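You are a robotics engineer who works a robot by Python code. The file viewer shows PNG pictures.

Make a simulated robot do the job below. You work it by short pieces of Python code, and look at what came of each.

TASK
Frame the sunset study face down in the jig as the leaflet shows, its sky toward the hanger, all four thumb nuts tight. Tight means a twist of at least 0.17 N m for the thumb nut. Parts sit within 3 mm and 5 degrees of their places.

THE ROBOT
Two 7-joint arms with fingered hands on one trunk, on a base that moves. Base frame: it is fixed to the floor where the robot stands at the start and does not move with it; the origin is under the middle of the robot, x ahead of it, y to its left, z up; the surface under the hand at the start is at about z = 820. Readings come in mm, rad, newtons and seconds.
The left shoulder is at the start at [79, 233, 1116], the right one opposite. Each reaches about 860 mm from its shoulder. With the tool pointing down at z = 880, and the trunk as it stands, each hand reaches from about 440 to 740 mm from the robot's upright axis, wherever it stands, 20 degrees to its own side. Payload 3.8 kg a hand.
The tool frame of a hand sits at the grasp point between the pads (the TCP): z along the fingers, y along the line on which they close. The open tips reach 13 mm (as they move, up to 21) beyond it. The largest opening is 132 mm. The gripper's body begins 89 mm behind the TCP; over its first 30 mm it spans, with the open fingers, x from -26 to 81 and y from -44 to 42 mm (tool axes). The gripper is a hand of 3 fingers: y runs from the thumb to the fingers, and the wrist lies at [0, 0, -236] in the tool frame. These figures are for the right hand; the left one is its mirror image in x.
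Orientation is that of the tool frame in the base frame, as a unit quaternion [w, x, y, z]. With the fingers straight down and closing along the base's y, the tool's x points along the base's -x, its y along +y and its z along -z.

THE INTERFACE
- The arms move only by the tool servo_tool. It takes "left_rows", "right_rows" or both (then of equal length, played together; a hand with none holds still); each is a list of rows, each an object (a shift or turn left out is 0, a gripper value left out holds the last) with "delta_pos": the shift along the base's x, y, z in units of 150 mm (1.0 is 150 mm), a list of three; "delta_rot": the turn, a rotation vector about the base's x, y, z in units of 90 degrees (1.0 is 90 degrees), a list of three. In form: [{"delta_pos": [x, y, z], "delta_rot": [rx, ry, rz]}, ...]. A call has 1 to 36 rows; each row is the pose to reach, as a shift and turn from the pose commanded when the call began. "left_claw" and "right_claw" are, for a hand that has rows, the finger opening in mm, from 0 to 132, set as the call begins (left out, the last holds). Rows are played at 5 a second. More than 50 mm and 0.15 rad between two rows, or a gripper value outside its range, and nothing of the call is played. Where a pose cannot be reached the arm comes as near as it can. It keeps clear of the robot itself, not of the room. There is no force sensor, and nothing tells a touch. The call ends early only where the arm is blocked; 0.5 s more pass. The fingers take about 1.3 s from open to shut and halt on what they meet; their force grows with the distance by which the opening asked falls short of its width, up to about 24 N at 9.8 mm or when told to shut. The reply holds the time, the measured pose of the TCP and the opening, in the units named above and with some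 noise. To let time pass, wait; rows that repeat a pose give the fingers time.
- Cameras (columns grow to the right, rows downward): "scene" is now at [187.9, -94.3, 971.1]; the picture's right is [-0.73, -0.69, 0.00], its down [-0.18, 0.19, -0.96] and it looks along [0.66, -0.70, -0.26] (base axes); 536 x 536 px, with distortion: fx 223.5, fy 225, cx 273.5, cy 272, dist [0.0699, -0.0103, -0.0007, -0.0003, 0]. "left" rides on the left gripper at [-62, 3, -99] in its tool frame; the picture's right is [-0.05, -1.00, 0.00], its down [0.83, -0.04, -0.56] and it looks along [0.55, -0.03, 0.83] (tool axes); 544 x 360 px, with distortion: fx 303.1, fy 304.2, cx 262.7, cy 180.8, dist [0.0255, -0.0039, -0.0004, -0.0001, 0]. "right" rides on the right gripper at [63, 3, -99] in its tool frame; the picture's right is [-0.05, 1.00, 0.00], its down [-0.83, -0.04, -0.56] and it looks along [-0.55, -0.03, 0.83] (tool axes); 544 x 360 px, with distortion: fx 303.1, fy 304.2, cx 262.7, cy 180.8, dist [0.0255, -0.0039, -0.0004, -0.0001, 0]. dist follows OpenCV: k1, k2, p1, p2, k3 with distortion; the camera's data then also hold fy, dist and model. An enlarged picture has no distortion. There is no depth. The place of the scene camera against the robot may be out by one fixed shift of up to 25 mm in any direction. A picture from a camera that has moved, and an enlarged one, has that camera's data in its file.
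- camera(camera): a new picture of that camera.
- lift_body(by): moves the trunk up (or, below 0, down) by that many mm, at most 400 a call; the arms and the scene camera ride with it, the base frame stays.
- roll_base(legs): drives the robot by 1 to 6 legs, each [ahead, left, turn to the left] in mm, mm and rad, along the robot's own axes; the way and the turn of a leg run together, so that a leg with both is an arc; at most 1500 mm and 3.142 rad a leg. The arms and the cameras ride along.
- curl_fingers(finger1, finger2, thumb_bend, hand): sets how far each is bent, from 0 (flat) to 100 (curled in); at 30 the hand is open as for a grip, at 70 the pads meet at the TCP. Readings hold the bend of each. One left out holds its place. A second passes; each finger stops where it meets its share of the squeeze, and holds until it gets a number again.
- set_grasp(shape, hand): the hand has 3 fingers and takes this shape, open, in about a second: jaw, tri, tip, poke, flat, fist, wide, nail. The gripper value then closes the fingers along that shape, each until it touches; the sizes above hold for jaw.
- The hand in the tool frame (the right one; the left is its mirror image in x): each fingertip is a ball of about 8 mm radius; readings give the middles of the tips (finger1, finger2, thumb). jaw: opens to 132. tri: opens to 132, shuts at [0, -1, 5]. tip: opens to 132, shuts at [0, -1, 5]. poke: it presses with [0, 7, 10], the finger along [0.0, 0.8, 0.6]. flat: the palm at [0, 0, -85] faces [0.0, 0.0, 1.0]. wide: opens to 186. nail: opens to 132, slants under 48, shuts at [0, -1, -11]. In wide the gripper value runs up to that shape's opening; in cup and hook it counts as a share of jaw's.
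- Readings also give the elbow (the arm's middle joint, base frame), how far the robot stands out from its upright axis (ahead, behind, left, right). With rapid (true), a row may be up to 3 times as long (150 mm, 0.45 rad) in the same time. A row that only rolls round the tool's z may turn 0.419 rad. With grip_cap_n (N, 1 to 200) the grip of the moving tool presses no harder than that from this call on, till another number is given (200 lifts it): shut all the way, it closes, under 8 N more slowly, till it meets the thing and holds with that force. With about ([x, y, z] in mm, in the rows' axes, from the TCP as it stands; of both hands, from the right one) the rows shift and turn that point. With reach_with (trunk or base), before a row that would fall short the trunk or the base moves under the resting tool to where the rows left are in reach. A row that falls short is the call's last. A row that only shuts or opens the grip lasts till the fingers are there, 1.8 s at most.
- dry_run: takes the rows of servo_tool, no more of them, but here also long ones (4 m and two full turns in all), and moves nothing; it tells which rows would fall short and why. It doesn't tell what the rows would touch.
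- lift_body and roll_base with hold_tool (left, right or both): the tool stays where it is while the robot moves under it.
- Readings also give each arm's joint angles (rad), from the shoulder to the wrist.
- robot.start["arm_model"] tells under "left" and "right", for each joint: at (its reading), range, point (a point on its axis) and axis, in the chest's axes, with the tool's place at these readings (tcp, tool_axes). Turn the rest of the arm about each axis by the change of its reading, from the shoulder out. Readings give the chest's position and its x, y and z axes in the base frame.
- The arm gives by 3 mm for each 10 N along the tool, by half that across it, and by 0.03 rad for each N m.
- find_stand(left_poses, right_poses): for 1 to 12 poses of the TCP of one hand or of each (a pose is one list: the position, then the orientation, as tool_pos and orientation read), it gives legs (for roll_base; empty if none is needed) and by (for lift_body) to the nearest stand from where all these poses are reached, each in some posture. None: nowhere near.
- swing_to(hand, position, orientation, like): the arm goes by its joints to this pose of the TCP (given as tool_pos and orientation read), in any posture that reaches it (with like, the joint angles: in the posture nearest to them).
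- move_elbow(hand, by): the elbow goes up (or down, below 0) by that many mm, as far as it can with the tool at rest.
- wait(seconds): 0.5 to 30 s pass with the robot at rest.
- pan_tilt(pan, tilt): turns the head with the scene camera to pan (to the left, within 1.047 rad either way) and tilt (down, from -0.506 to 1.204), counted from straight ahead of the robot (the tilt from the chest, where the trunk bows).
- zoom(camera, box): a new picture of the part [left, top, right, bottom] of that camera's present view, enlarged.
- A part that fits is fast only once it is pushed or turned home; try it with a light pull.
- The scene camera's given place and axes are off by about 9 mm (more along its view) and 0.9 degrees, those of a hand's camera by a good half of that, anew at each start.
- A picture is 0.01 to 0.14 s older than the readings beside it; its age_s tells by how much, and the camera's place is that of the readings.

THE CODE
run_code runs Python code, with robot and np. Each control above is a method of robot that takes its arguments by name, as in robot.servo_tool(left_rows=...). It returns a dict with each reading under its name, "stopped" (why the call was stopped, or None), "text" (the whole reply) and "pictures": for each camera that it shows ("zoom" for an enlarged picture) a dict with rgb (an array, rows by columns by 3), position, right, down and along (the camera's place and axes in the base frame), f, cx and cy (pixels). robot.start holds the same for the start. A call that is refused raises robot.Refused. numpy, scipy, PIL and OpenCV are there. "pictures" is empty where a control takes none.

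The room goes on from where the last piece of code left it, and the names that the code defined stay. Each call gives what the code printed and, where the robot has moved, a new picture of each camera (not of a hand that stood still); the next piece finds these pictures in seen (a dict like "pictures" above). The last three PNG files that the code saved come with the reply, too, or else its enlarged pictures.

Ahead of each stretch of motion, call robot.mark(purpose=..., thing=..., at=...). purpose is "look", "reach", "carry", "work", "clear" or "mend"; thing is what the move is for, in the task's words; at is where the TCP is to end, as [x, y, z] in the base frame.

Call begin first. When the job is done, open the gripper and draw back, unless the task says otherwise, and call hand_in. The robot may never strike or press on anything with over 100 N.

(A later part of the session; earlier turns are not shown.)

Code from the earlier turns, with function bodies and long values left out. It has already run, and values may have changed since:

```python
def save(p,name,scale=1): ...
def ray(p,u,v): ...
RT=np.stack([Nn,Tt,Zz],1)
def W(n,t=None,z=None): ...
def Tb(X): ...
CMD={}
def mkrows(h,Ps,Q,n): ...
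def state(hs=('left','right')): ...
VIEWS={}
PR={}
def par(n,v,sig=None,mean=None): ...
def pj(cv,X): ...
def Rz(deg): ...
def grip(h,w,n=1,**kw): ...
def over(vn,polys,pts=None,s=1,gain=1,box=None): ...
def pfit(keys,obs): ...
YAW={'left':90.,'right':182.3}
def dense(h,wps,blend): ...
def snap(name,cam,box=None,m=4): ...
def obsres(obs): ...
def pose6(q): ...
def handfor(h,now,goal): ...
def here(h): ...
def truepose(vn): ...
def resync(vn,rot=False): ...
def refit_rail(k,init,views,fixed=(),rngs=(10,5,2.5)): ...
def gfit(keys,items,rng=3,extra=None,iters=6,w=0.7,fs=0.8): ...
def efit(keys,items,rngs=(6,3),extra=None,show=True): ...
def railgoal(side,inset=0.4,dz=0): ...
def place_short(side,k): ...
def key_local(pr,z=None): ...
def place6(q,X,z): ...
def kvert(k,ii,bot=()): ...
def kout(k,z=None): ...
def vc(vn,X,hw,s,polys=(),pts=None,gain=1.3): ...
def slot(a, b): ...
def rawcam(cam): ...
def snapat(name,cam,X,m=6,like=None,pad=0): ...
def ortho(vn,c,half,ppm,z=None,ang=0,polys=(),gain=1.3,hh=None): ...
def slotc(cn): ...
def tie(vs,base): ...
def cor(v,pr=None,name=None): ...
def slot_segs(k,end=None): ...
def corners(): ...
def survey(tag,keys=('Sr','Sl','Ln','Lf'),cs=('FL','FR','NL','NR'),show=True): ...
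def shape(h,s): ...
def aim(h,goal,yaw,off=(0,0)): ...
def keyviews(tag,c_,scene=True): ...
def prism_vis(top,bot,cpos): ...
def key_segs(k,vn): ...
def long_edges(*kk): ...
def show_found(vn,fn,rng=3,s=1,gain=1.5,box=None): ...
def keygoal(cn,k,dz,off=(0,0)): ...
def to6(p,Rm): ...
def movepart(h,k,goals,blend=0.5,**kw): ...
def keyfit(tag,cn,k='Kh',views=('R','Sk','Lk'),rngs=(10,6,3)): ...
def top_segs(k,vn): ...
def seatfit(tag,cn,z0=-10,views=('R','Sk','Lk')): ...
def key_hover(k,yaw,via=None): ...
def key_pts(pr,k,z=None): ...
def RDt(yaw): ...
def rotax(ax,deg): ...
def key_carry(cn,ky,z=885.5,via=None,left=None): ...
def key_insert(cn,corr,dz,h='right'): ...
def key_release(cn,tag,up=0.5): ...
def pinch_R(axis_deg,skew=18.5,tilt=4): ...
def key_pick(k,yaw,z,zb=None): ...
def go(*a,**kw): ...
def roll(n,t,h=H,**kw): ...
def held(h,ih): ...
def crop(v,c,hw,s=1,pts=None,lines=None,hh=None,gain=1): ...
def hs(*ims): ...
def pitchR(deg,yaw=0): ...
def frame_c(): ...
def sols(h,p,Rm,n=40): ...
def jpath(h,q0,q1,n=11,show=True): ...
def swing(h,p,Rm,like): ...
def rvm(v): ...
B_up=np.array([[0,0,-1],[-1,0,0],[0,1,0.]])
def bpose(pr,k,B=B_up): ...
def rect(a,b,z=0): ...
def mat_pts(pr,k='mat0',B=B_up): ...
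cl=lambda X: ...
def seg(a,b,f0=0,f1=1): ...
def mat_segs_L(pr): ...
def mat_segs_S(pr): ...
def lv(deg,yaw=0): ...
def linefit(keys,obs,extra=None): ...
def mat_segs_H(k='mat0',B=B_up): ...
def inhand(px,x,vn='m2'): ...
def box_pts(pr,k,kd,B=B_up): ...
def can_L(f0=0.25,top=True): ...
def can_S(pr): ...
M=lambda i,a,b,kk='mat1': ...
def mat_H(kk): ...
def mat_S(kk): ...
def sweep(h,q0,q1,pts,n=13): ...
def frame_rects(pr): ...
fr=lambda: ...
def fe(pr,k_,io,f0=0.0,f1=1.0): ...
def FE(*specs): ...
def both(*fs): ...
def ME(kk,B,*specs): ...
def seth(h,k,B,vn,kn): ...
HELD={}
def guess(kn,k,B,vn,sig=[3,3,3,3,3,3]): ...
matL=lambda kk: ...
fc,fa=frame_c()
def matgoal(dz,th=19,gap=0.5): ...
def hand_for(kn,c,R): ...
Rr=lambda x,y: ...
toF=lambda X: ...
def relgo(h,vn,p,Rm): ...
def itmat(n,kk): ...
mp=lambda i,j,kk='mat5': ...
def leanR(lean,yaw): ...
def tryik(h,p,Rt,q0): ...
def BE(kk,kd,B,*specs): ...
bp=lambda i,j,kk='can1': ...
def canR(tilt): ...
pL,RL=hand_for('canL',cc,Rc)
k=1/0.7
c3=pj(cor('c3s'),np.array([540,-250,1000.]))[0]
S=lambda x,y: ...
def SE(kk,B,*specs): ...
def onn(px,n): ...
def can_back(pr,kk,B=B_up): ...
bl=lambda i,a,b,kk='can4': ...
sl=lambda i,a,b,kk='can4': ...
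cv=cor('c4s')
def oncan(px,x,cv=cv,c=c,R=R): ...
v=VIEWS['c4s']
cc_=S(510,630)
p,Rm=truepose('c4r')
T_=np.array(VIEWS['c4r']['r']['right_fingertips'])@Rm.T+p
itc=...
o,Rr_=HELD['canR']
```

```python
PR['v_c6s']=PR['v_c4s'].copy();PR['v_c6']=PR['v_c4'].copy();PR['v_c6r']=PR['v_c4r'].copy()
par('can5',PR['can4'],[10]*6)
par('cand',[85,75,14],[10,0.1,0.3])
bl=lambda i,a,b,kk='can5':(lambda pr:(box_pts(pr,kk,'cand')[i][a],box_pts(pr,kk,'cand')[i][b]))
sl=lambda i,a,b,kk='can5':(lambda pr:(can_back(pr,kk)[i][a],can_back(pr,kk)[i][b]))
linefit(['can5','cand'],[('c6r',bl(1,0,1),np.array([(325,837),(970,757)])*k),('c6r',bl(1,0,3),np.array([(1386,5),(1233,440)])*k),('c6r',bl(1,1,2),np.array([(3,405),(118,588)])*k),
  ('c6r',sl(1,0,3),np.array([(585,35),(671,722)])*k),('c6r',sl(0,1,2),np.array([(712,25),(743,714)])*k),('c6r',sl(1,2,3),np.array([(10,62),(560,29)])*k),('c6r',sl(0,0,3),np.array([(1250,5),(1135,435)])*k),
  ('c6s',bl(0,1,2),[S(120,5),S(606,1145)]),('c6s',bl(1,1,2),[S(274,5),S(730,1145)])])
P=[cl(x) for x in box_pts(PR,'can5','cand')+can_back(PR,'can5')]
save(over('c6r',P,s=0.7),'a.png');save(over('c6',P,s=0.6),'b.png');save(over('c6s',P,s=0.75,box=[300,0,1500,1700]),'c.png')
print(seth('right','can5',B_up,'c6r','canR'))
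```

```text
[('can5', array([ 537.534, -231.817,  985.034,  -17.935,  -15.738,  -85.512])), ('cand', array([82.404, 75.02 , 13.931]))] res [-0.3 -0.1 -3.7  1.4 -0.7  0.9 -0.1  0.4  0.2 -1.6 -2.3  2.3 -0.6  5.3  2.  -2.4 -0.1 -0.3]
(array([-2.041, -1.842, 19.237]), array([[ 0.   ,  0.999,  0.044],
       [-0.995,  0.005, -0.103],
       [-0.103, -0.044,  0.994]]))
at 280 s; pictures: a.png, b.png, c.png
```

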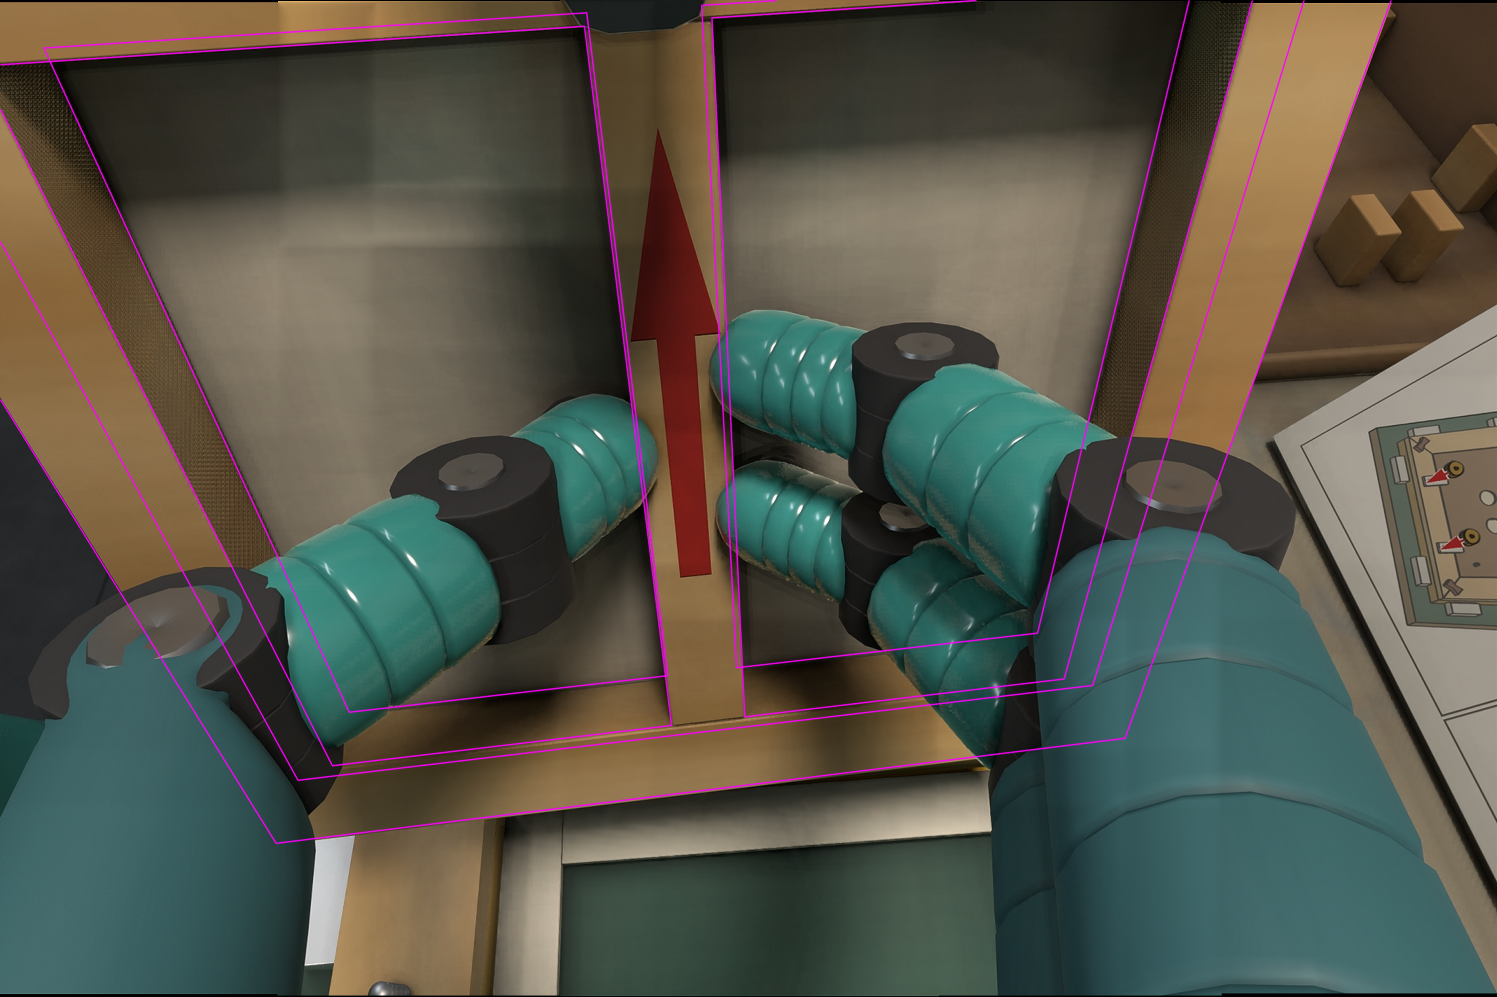

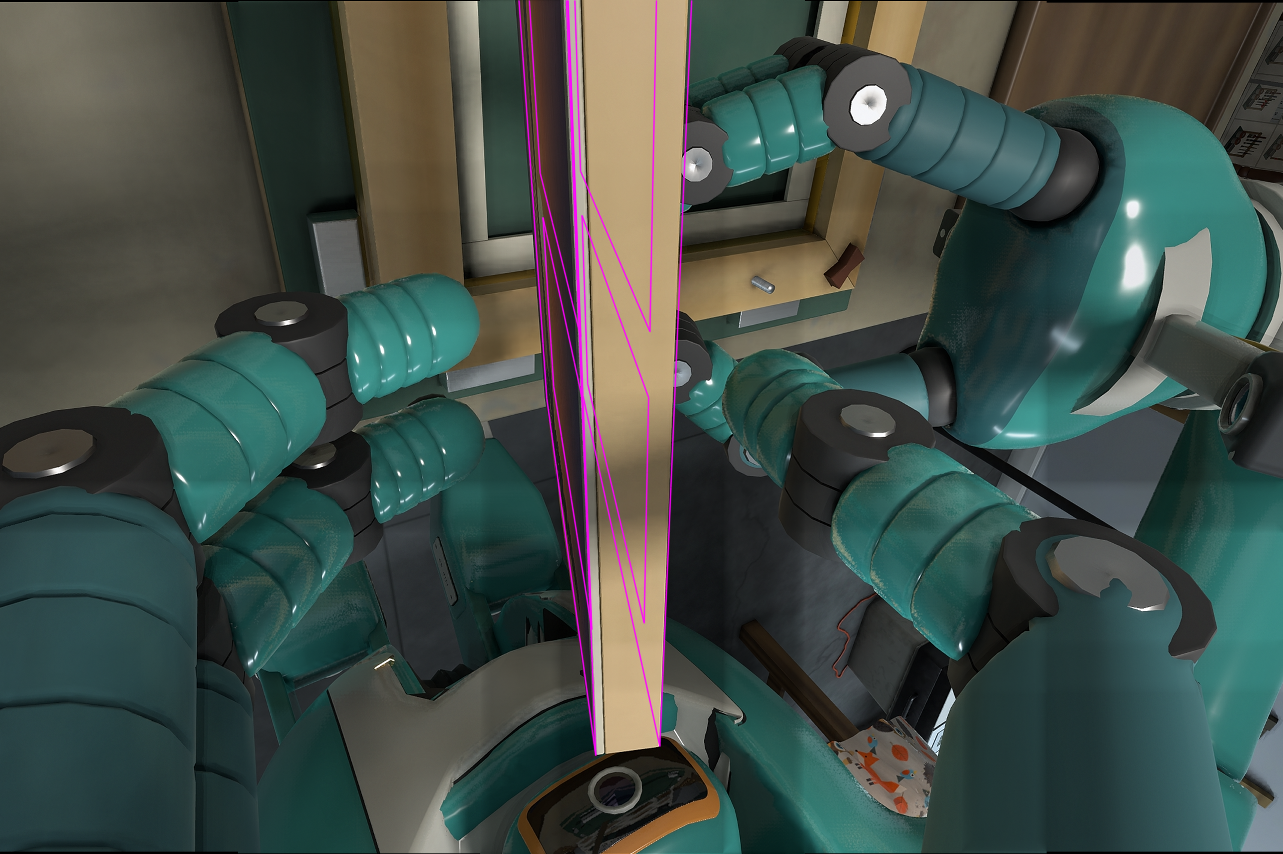

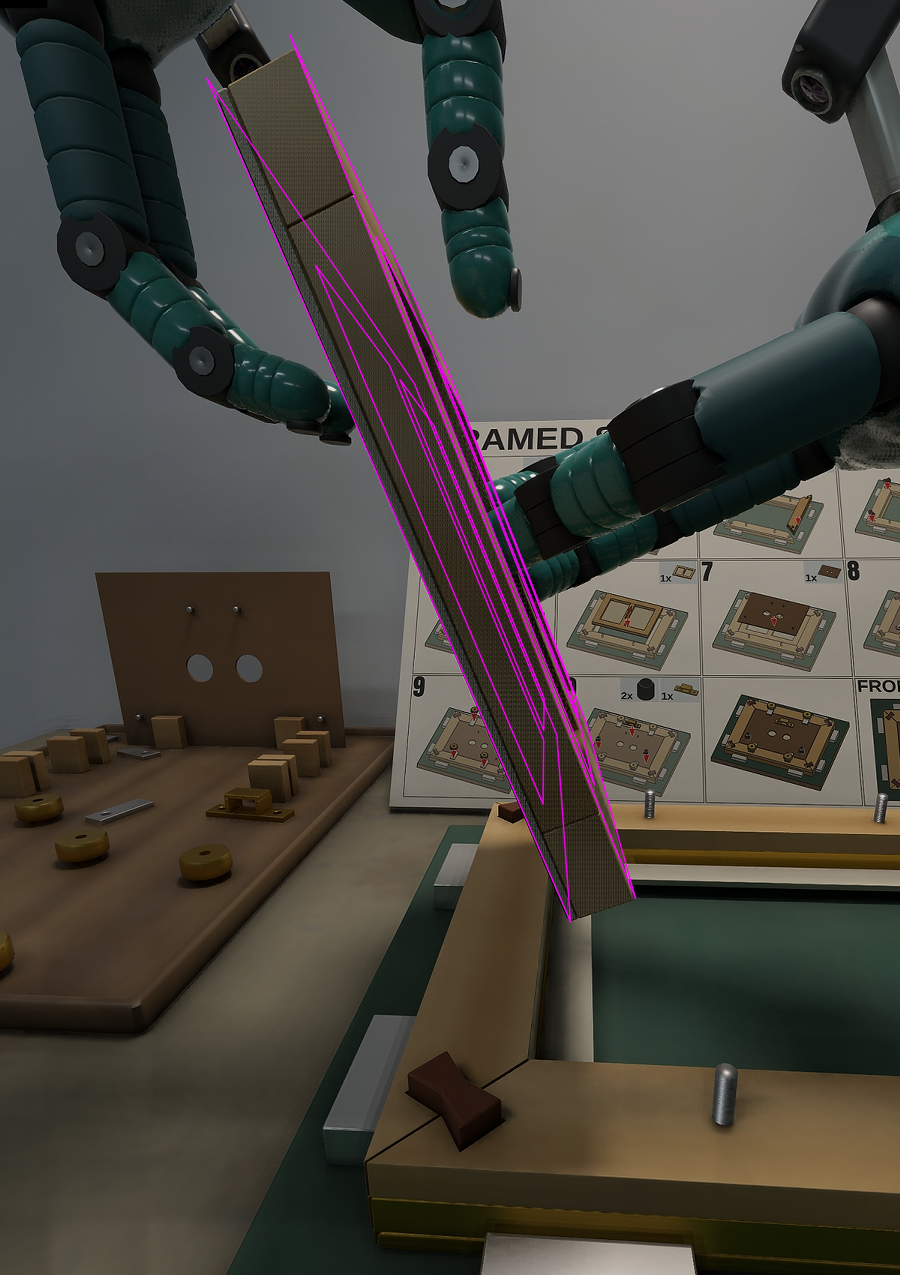

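```python
B_dn=np.array([[0,1,0],[1,0,0],[0,0,-1.]])
c5,R5=bpose(PR,'can5')
def cpose(tilt,yaw): return Rz(yaw)@canR(90-tilt)
cw=[(c5+[0,-3,-6],R5,3),(np.array([545,-275,968.]),cpose(42,-8),12),(np.array([550,-325,932.]),cpose(14,-45),12),(np.array([fc[0],fc[1],905.]),Rz(fa)@B_dn,10),(np.array([fc[0],fc[1],886.]),Rz(fa)@B_dn,7)]
WR=[]
for c_,R_,v_ in cw:
    p,Rw=relgo('right','c6r',*hand_for('canR',c_,R_)) if len(WR)==0 else (hand_for('canR',c_,R_)[0],RT@hand_for('canR',c_,R_)[1])
    WR.append((p,Rw,v_))
pl=Tb(CMD['left'][0]);Rl=RT.T@CMD['left'][1]
WL=[(pl-Rl[:,2]*45,RT@Rl,22),((550,-130,1075),RT@RDt(35),16),((552,-140,1000),RT@RDt(90),12)]
d=dense('right',WR,1.5);print(type(d),len(d),len(d[0]))
ps=mkrows('right',*d,int(np.ceil((len(d[0])-1)/20)))
o,Rr_=HELD['canR'];cor8=np.vstack([rect(100,75),rect(100,75,-14)])@Rr_.T+o
print([round(min(Tb(p_+R_@x)[2] for x in cor8)) for p_,R_ in ps])
r=go(left=WL,right=WR,dry=True)
```

```text
<class 'tuple'> 2 448
[911, 908, 906, 906, 909, 913, 916, 914, 911, 910, 910, 912, 913, 911, 909, 907, 906, 905, 905, 901, 894, 888, 886]
23 rows; every row is in reach
left fingertips at the last pose, as now bent (base frame): [[432.0, -323.0, 995.0], [422.0, -345.0, 994.0], [480.0, -357.0, 996.0]]
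right fingertips at the last pose, as now bent (base frame): [[377.0, -563.0, 901.0], [356.0, -552.0, 902.0], [376.0, -535.0, 901.0]]
at 280 s; pictures: scene
```

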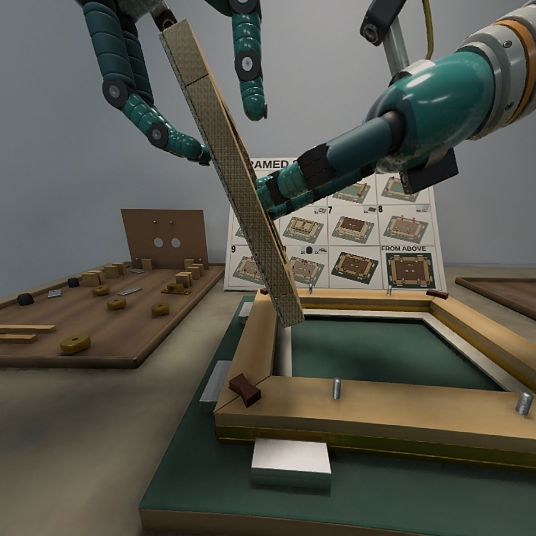

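```python
robot.mark(purpose='carry',thing='canvas',at=[float(x) for x in W(WR[-1][0])])
go(left=WL,right=WR,lc=125);YAW['left']=90
snap('c7','left');snap('c7s','scene');snap('c7r','right')
PR['v_c7s']=PR['v_c4s'].copy()
guess('canR','can6',B_dn,'c7r',[10]*6)
P=[cl(x) for x in box_pts(PR,'can6','cand',B_dn)+can_back(PR,'can6',B_dn)[:2]]+fr()
save(over('c7r',P,s=0.7),'a.png');save(over('c7',P,s=0.7),'b.png');save(over('c7s',P,s=1.1,box=[700,900,2000,1700]),'c.png')
```

```text
left pos [ 552.037 -140.019  999.5  ] yaw 90.09 z-axis [   0.2    0.3 -100. ] err [ 0.037 -0.019 -0.5  ] [ 0.191 -0.126  0.089] grip 126.1 wide 
   tips [[-12.3, 69.4, 5.2], [12.4, 70.9, 5.4], [-0.5, -72.1, 5.2]] q [2.04, 1.11, -1.286, 1.927, -1.283, 1.616, 1.285] elbow [ 441.  138. 1215.]
right pos [ 556.799 -357.472  905.4  ] yaw -179.91 z-axis [ -4.2  -9.6 -99.4] err [ 1.182 -3.46   0.185] [ 0.379 -0.168  0.169] grip 9.4 tip 
   tips [[12.3, 10.0, 5.0], [-12.2, 11.3, 5.1], [-0.6, -13.2, 4.2]] q [1.775, 0.846, -1.183, 1.836, -1.545, 1.726, -0.197] elbow [ 476. -620. 1122.]
t 285.1 base [ 104.726 -266.042] head -0.003 chest z 1117.8 stopped None
at 285 s; pictures: scene, right, left, a.png, b.png, c.png
```

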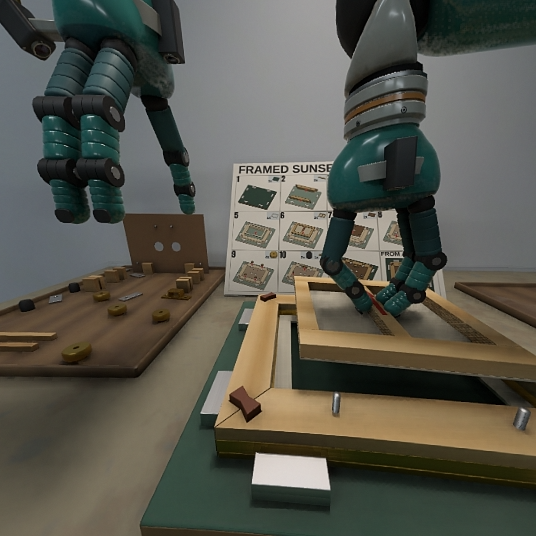

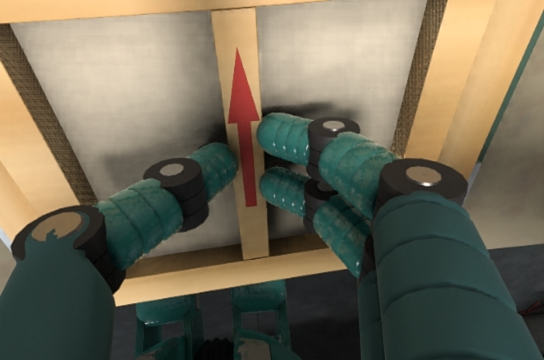

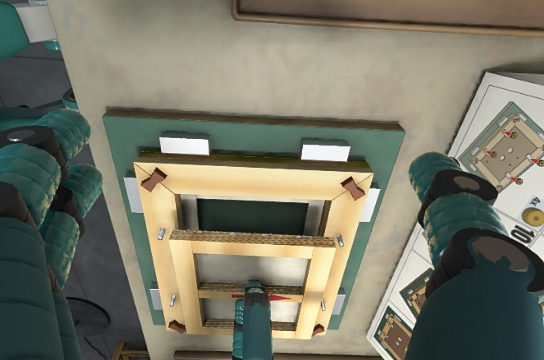

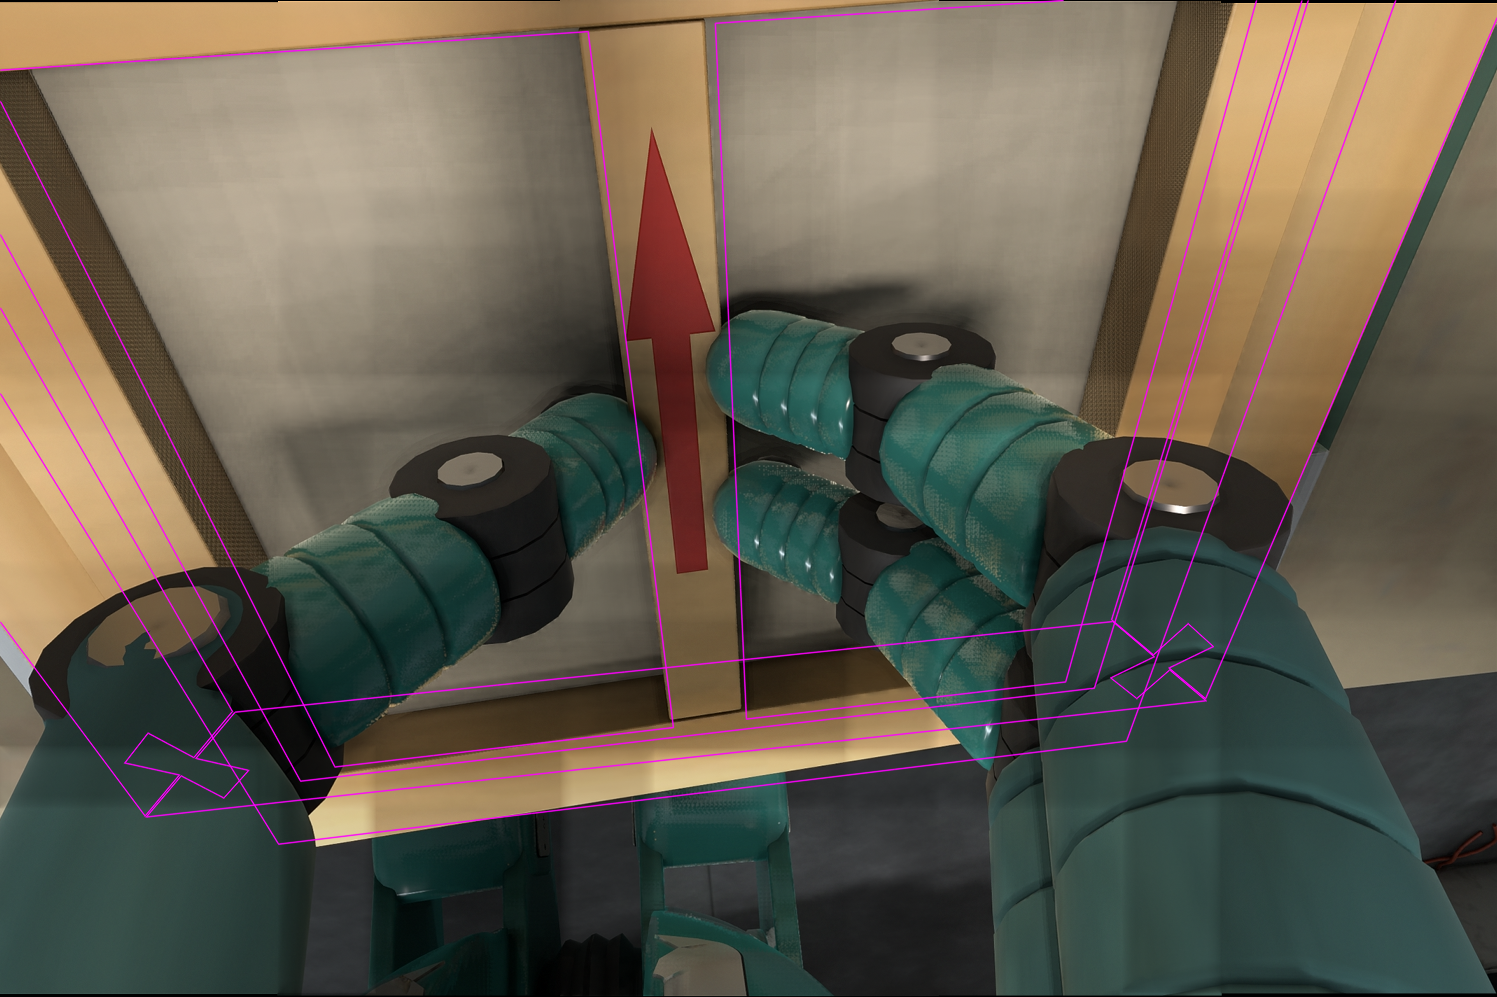

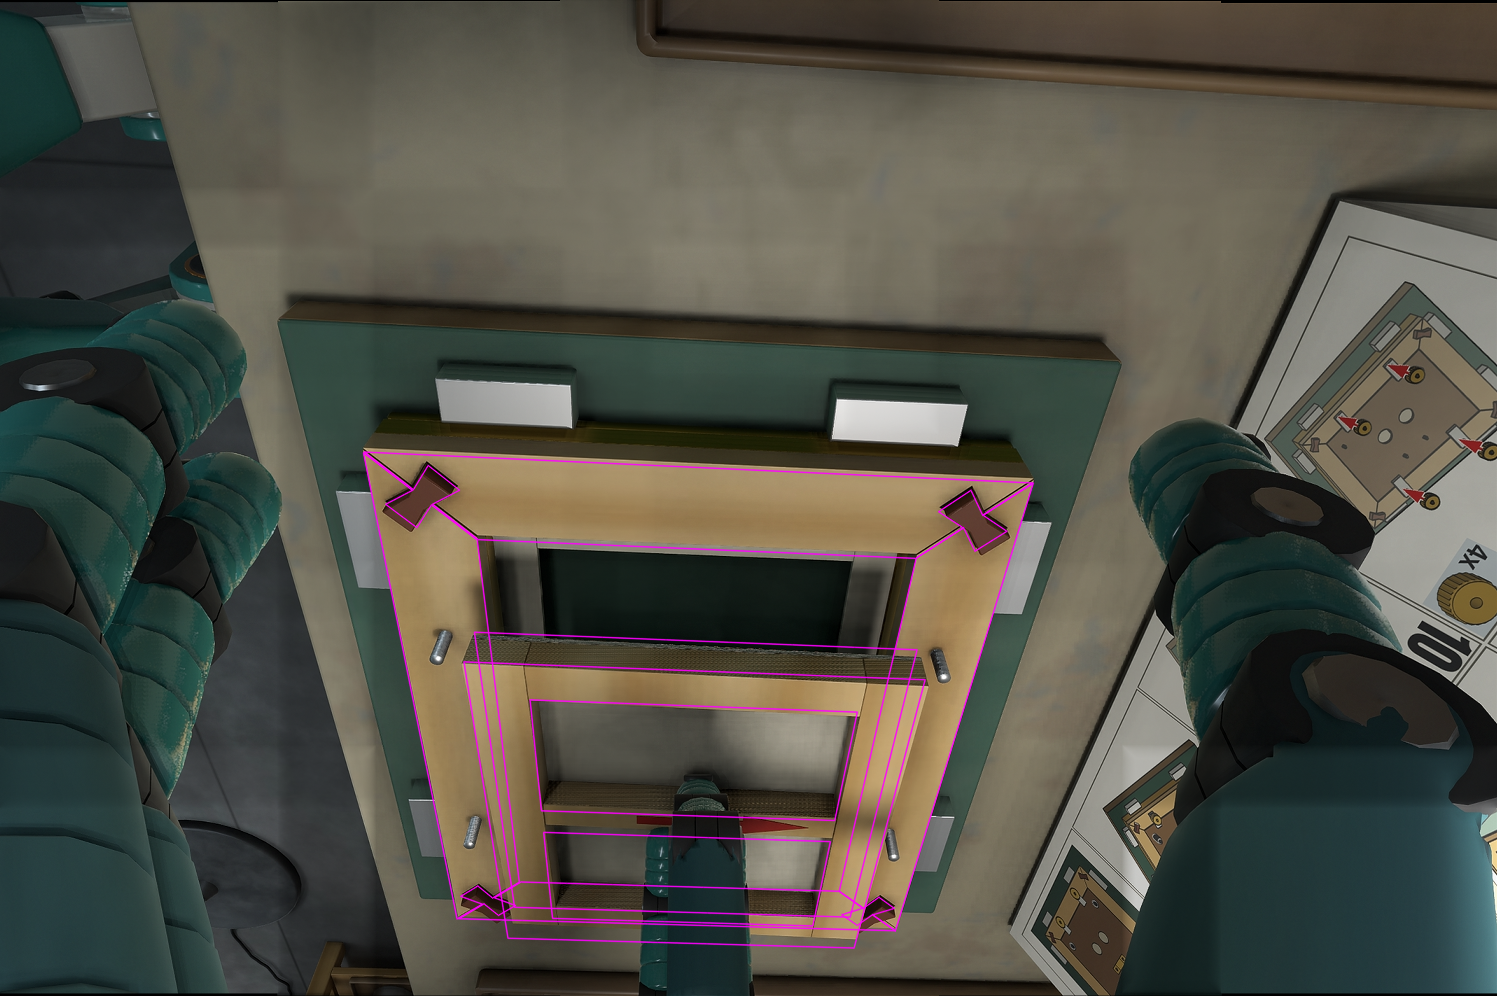

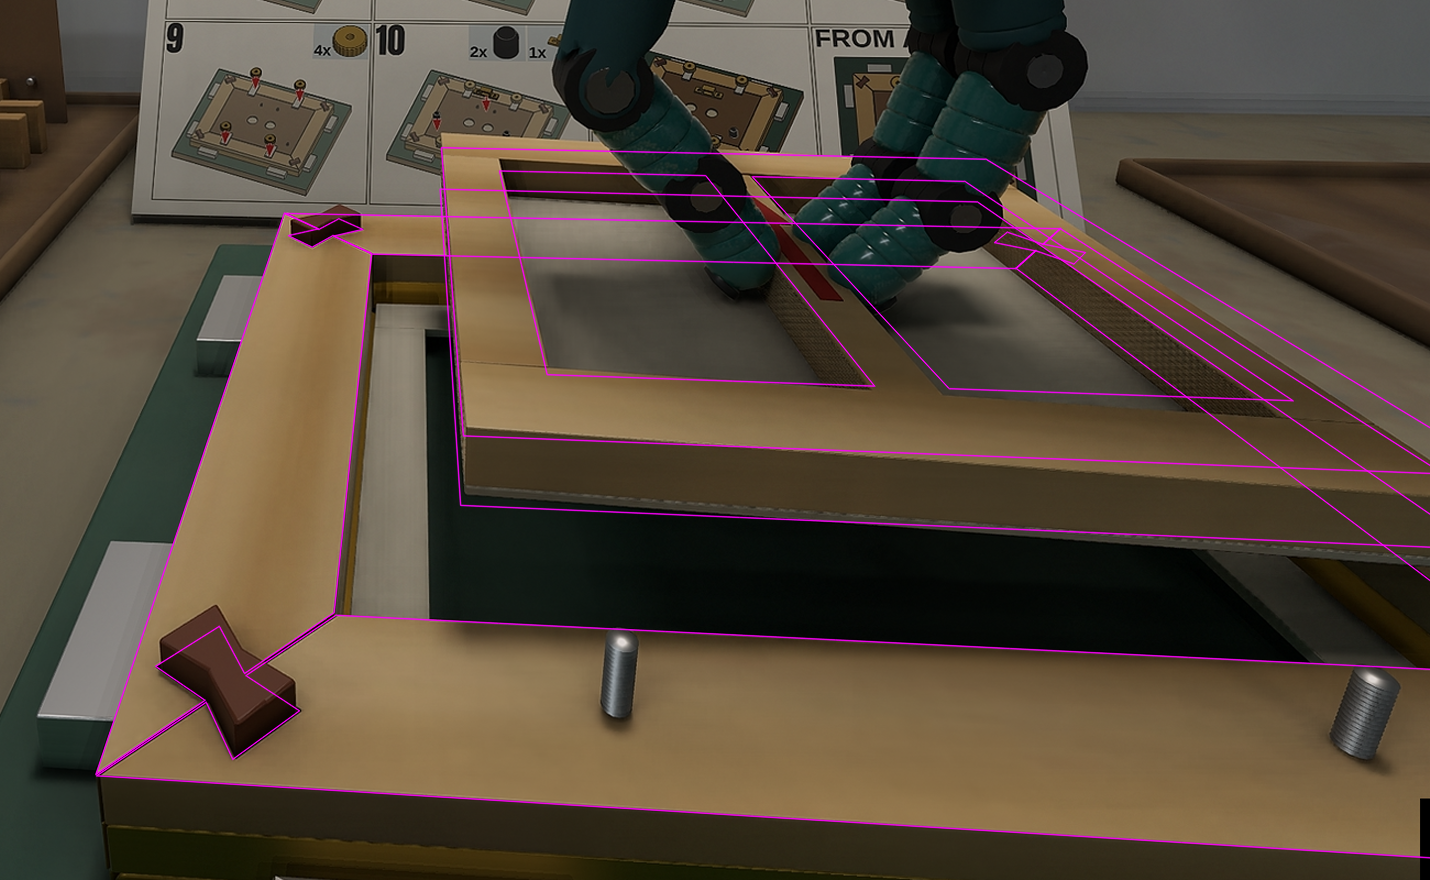

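```python
k=1/0.7
S=lambda x,y:(700+x/1.1,900+y/1.1)
efit(['v_c7','v_c7s'],[('c7',FE(('Sl','i'),('Sl','o'),('Ln','o'),('Lf','o'),('Ln','i',0.75,1),('Lf','i',0.75,1))),('c7s',FE(('Ln','i',0.1,1),('Ln','o',0.3,1),('Sl','i'),('Sl','o')))],rngs=(8,4,3))
par('cand',[82.4,75,14],[3,0.1,0.2])
bp=lambda i,j,kk='can6':(lambda pr:box_pts(pr,kk,'cand',B_dn)[i][j])
sp=lambda i,j,kk='can6':(lambda pr:can_back(pr,kk,B_dn)[i][j])
# x_c=+T: corners 1,2 are left (1 near, 2 far)
pfit(['can6','cand'],[('c7',bp(1,1),(463*k,662*k)),('c7',bp(1,2),(927*k,686*k)),('c7',bp(1,3),(856*k,939*k)),('c7s',bp(1,1),S(467,427)),('c7s',bp(0,1),S(465,493)),('c7s',bp(1,2),S(442,133)),('c7s',sp(0,1),S(945,395)),('c7s',sp(1,0),S(875,386)),('c7s',sp(0,0),S(1275,417)),
  ('c7r',sp(1,0),(669*k,719*k)),('c7r',sp(0,1),(741*k,709*k)),('c7r',sp(0,2),(704*k,19*k)),('c7r',sp(1,3),(581*k,30*k))])
def itcan(n,kk): return [(n+'r',both(BE(kk,'cand',B_dn,(1,0,1,0.25,0.85)),SE(kk,B_dn,(1,1,2,0.4,0.7),(0,0,3,0.5,0.95),(1,0,3,0.02,0.98),(0,1,2,0.02,0.98),(1,2,3,0.1,0.95),(0,0,1,0.3,0.95),(1,0,1,0.05,0.9)),FE(('Sr','o',0.45,0.9)))),
   (n,both(FE(('Sl','i'),('Sl','o'),('Ln','o'),('Lf','o',0.4,1),('Ln','i',0.8,1),('Lf','i',0.8,1)),BE(kk,'cand',B_dn,(1,1,2,0,1),(1,0,3,0.05,0.35),(1,0,3,0.7,0.95)),SE(kk,B_dn,(1,1,2,0,1),(1,0,1,0,1),(1,2,3,0,1),(0,0,1,0,1),(0,2,3,0,1),(1,0,3,0,0.3),(1,0,3,0.75,1)))),
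   (n+'s',both(FE(('Ln','i',0.1,1),('Ln','o',0.3,1),('Sl','i'),('Sl','o')),BE(kk,'cand',B_dn,(1,0,1,0.15,1),(1,1,2,0,1),(1,2,3,0,0.25)),SE(kk,B_dn,(1,0,1,0,1),(0,0,1,0,1),(1,1,2,0,1))))]
efit(['can6','cand','v_c7','v_c7r','v_c7s'],itcan('c7','can6'),rngs=(6,3))
def phys(kk,B=B_dn):
    c,R=bpose(PR,kk,B);return toF(rect(100,75)@R.T+c).round(1)
print(phys('can6'));print(seth('right','can6',B_dn,'c7r','canR'),truepose('c7r')[0],PR['v_c7r'])
P=[cl(x) for x in box_pts(PR,'can6','cand',B_dn)+can_back(PR,'can6',B_dn)[:2]]+fr()
save(over('c7r',P,s=0.7),'a.png');save(over('c7',P,s=1.3,box=[480,600,1520,1400]),'b.png');save(over('c7s',P,s=1.1,box=[700,900,2000,1700]),'c.png')
```

```text
[('c7', 134, 0.25), ('c7s', 98, 0.05)]
[('can6', array([ 554.688, -356.366,  886.343,    2.663,   -1.431,    0.15 ])), ('cand', array([81.31 , 74.833, 13.651]))] res [-0.2  1.3  1.1  0.4  0.9 -1.6  1.1  0.9 -2.6  1.8  0.   0.5 -2.6 -0.1 -4.8  3.7 -1.4 -0.1  3.2  2.7  2.3  1.5  3.2  0.5 -2.4 -1.2]
[('c7r', 189, 0.24), ('c7', 290, 0.33), ('c7s', 231, 0.15)]
can6 [ 554.379 -356.042  886.304    2.719   -1.414    0.104] +- [0.087 0.099 0.223 0.048 0.053 0.047]
cand [81.515 74.924 14.   ] +- [0.095 0.057 0.2  ]
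[[ -72.5 -102.3  879.7]
 [ -74.1   97.5  889.2]
 [  75.8   98.5  892.9]
 [  77.5 -101.2  883.4]]
(array([-1.076, -3.14 , 18.727]), array([[-0.006,  0.998,  0.066],
       [-0.99 ,  0.003, -0.144],
       [-0.144, -0.066,  0.987]])) [ 556.236 -357.357  905.186] [ 0.     0.001 -0.    -0.195  0.365  0.497]
at 285 s; pictures: a.png, b.png, c.png
```

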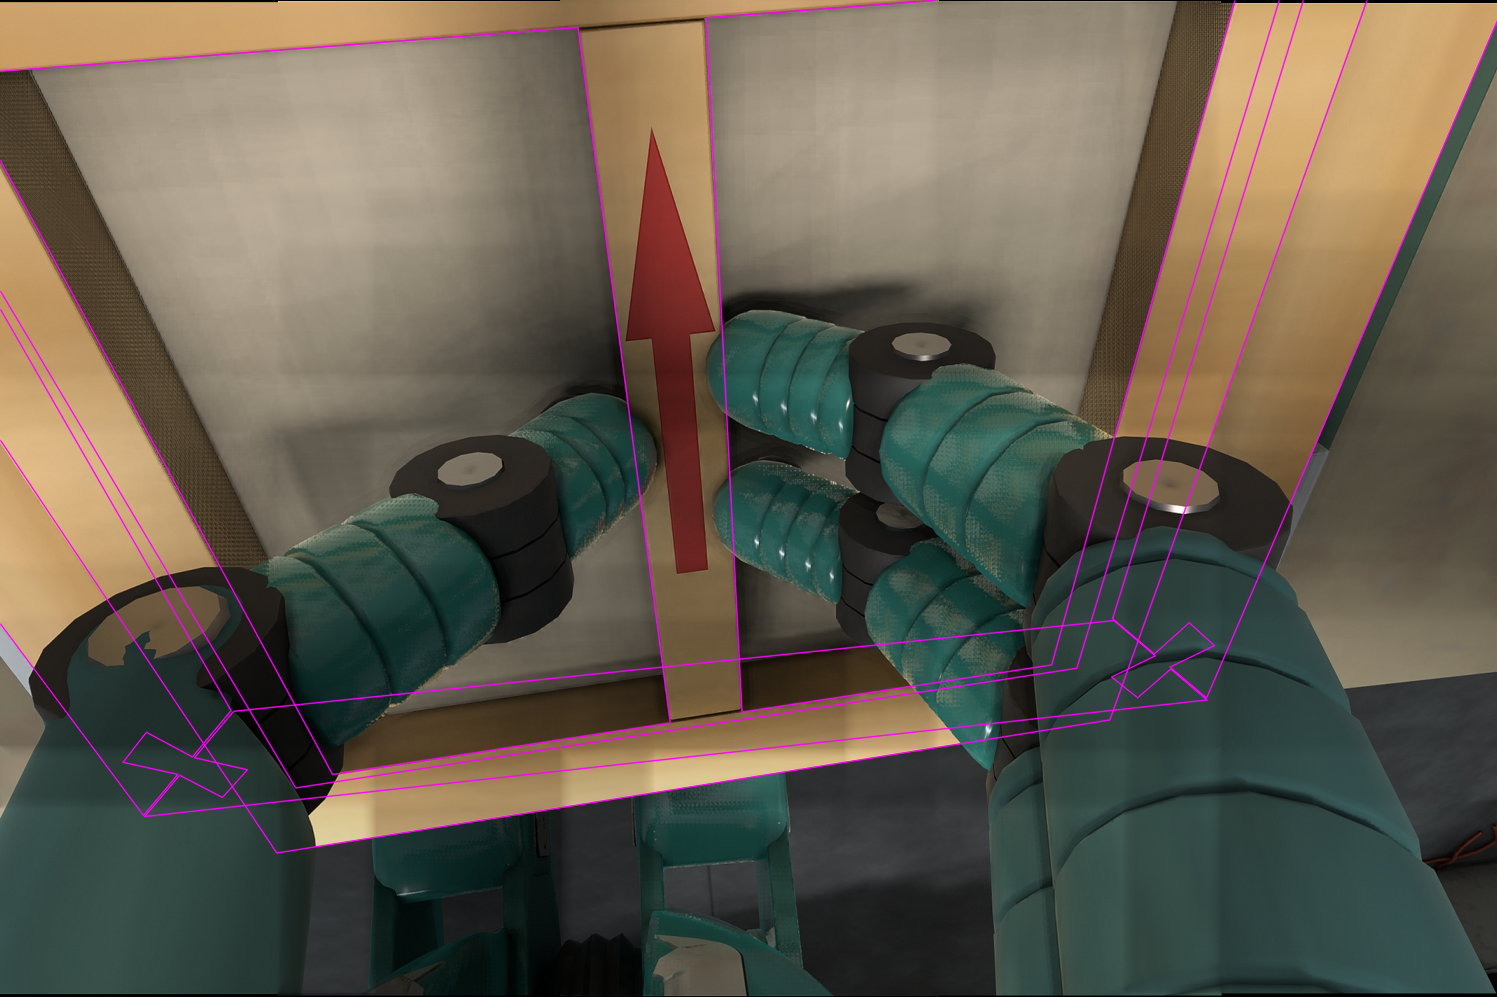

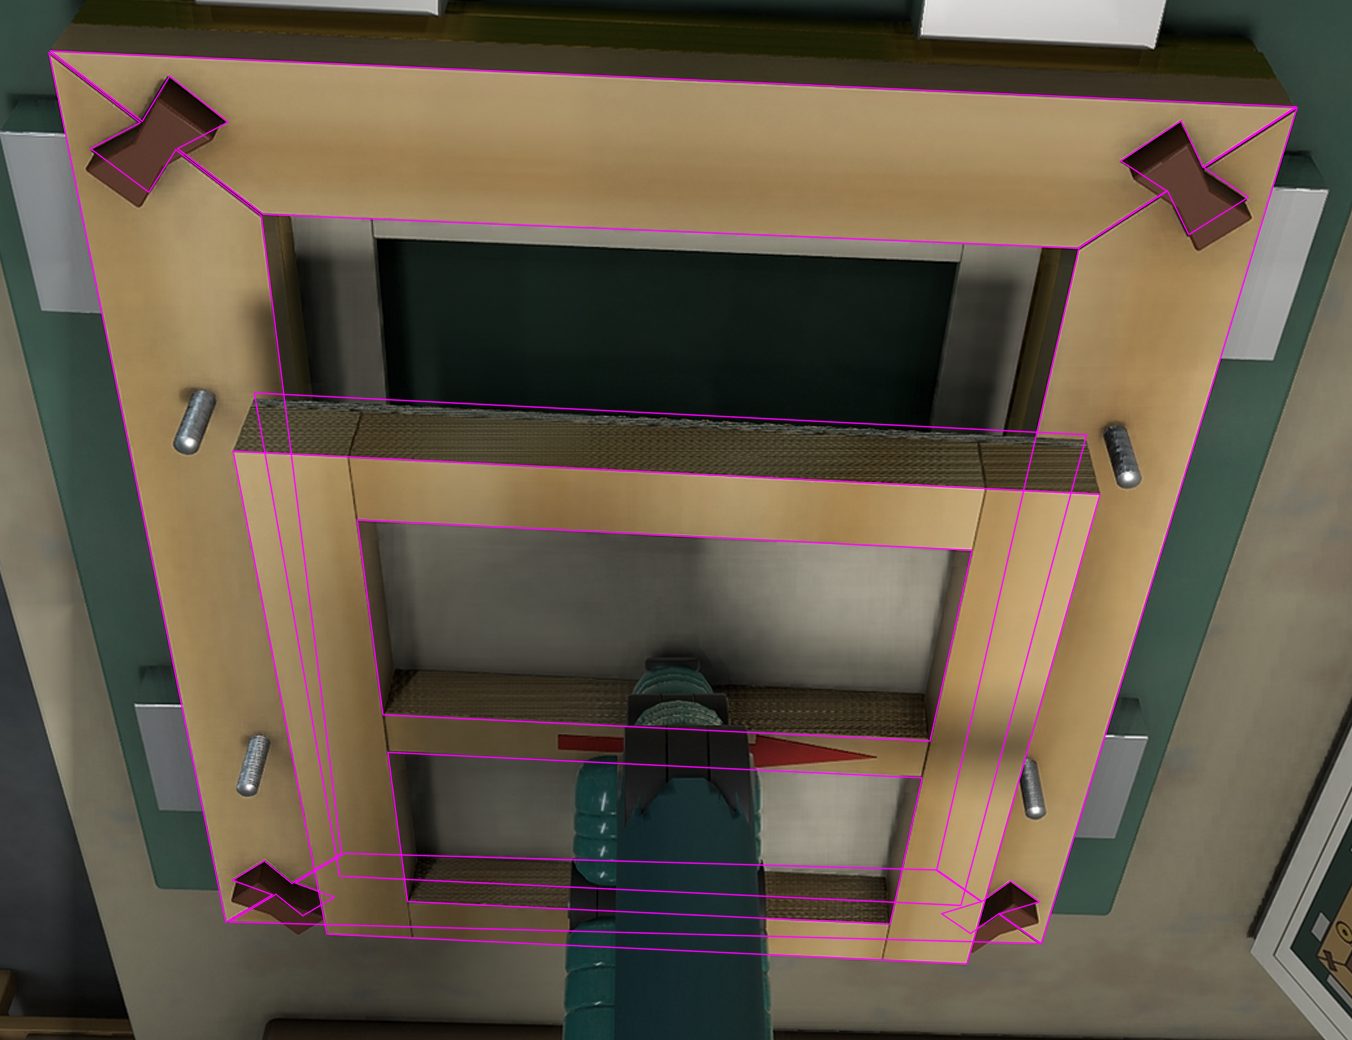

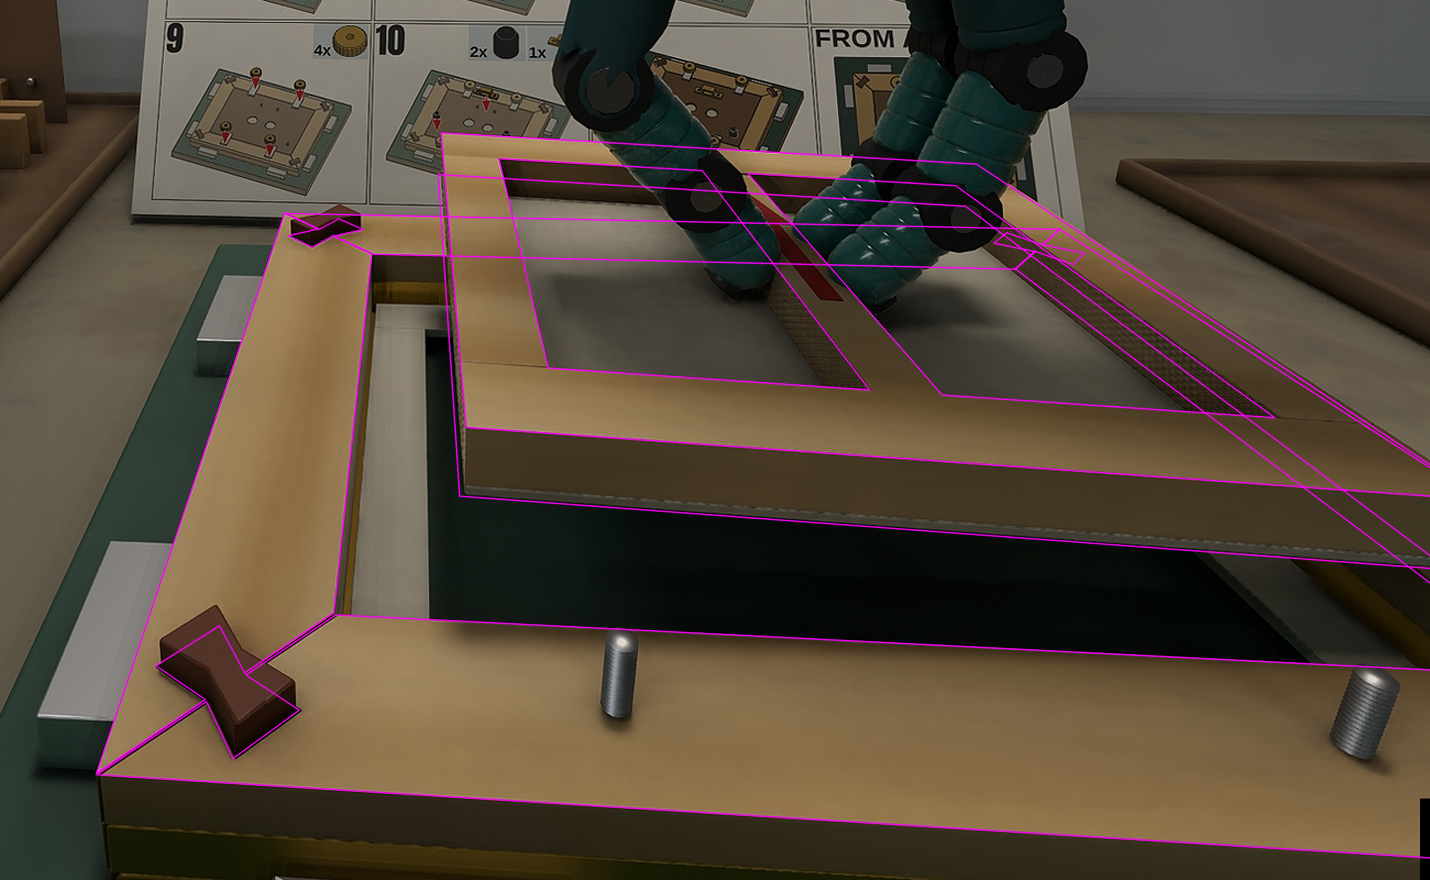

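```python
Rgoal=Rz(fa)@rotax([1,0,0],0.8)@B_dn
p,Rw=relgo('right','c7r',*hand_for('canR',np.array([fc[0],fc[1],869.5]),Rgoal))
robot.mark(purpose='carry',thing='canvas',at=[float(x) for x in W(p)])
go(right=[(p+[0,0,9],Rw,3),(p,Rw,3)])
snap('c8','left');snap('c8s','scene');snap('c8r','right')
for s_ in ('','s'): PR['v_c8'+s_]=PR['v_c7'+s_].copy()
efit(['v_c8','v_c8s'],[('c8',FE(('Sl','i'),('Sl','o'),('Ln','o'),('Lf','o'),('Ln','i',0.85,1),('Lf','i',0.85,1))),('c8s',FE(('Ln','o',0.3,1),('Sl','i'),('Sl','o')))],rngs=(8,4,3))
guess('canR','can7',B_dn,'c8r',[10]*6)
P=[cl(x) for x in box_pts(PR,'can7','cand',B_dn)+can_back(PR,'can7',B_dn)[:2]]+fr()
save(over('c8r',P,s=0.7),'a.png');save(over('c8',P,s=1.3,box=[480,600,1520,1400]),'b.png');save(over('c8s',P,s=1.1,box=[700,900,2000,1700]),'c.png')
```

```text
right pos [ 554.863 -353.949  888.   ] yaw 179.73 z-axis [ -6.5 -13.3 -98.9] err [ 0.445 -2.452 -0.393] [ 0.141 -0.291  0.091] grip 9.5 tip 
   tips [[11.9, 11.1, 4.6], [-12.2, 11.3, 5.1], [-0.6, -13.2, 4.2]] q [1.766, 0.805, -1.216, 1.798, -1.56, 1.737, -0.188] elbow [ 482. -607. 1116.]
t 287.0 base [ 104.818 -266.002] head -0.003 chest z 1117.8 stopped None
[('c8', 121, 0.25), ('c8s', 74, 0.01)]
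at 287 s; pictures: scene, right, a.png, b.png, c.png
```

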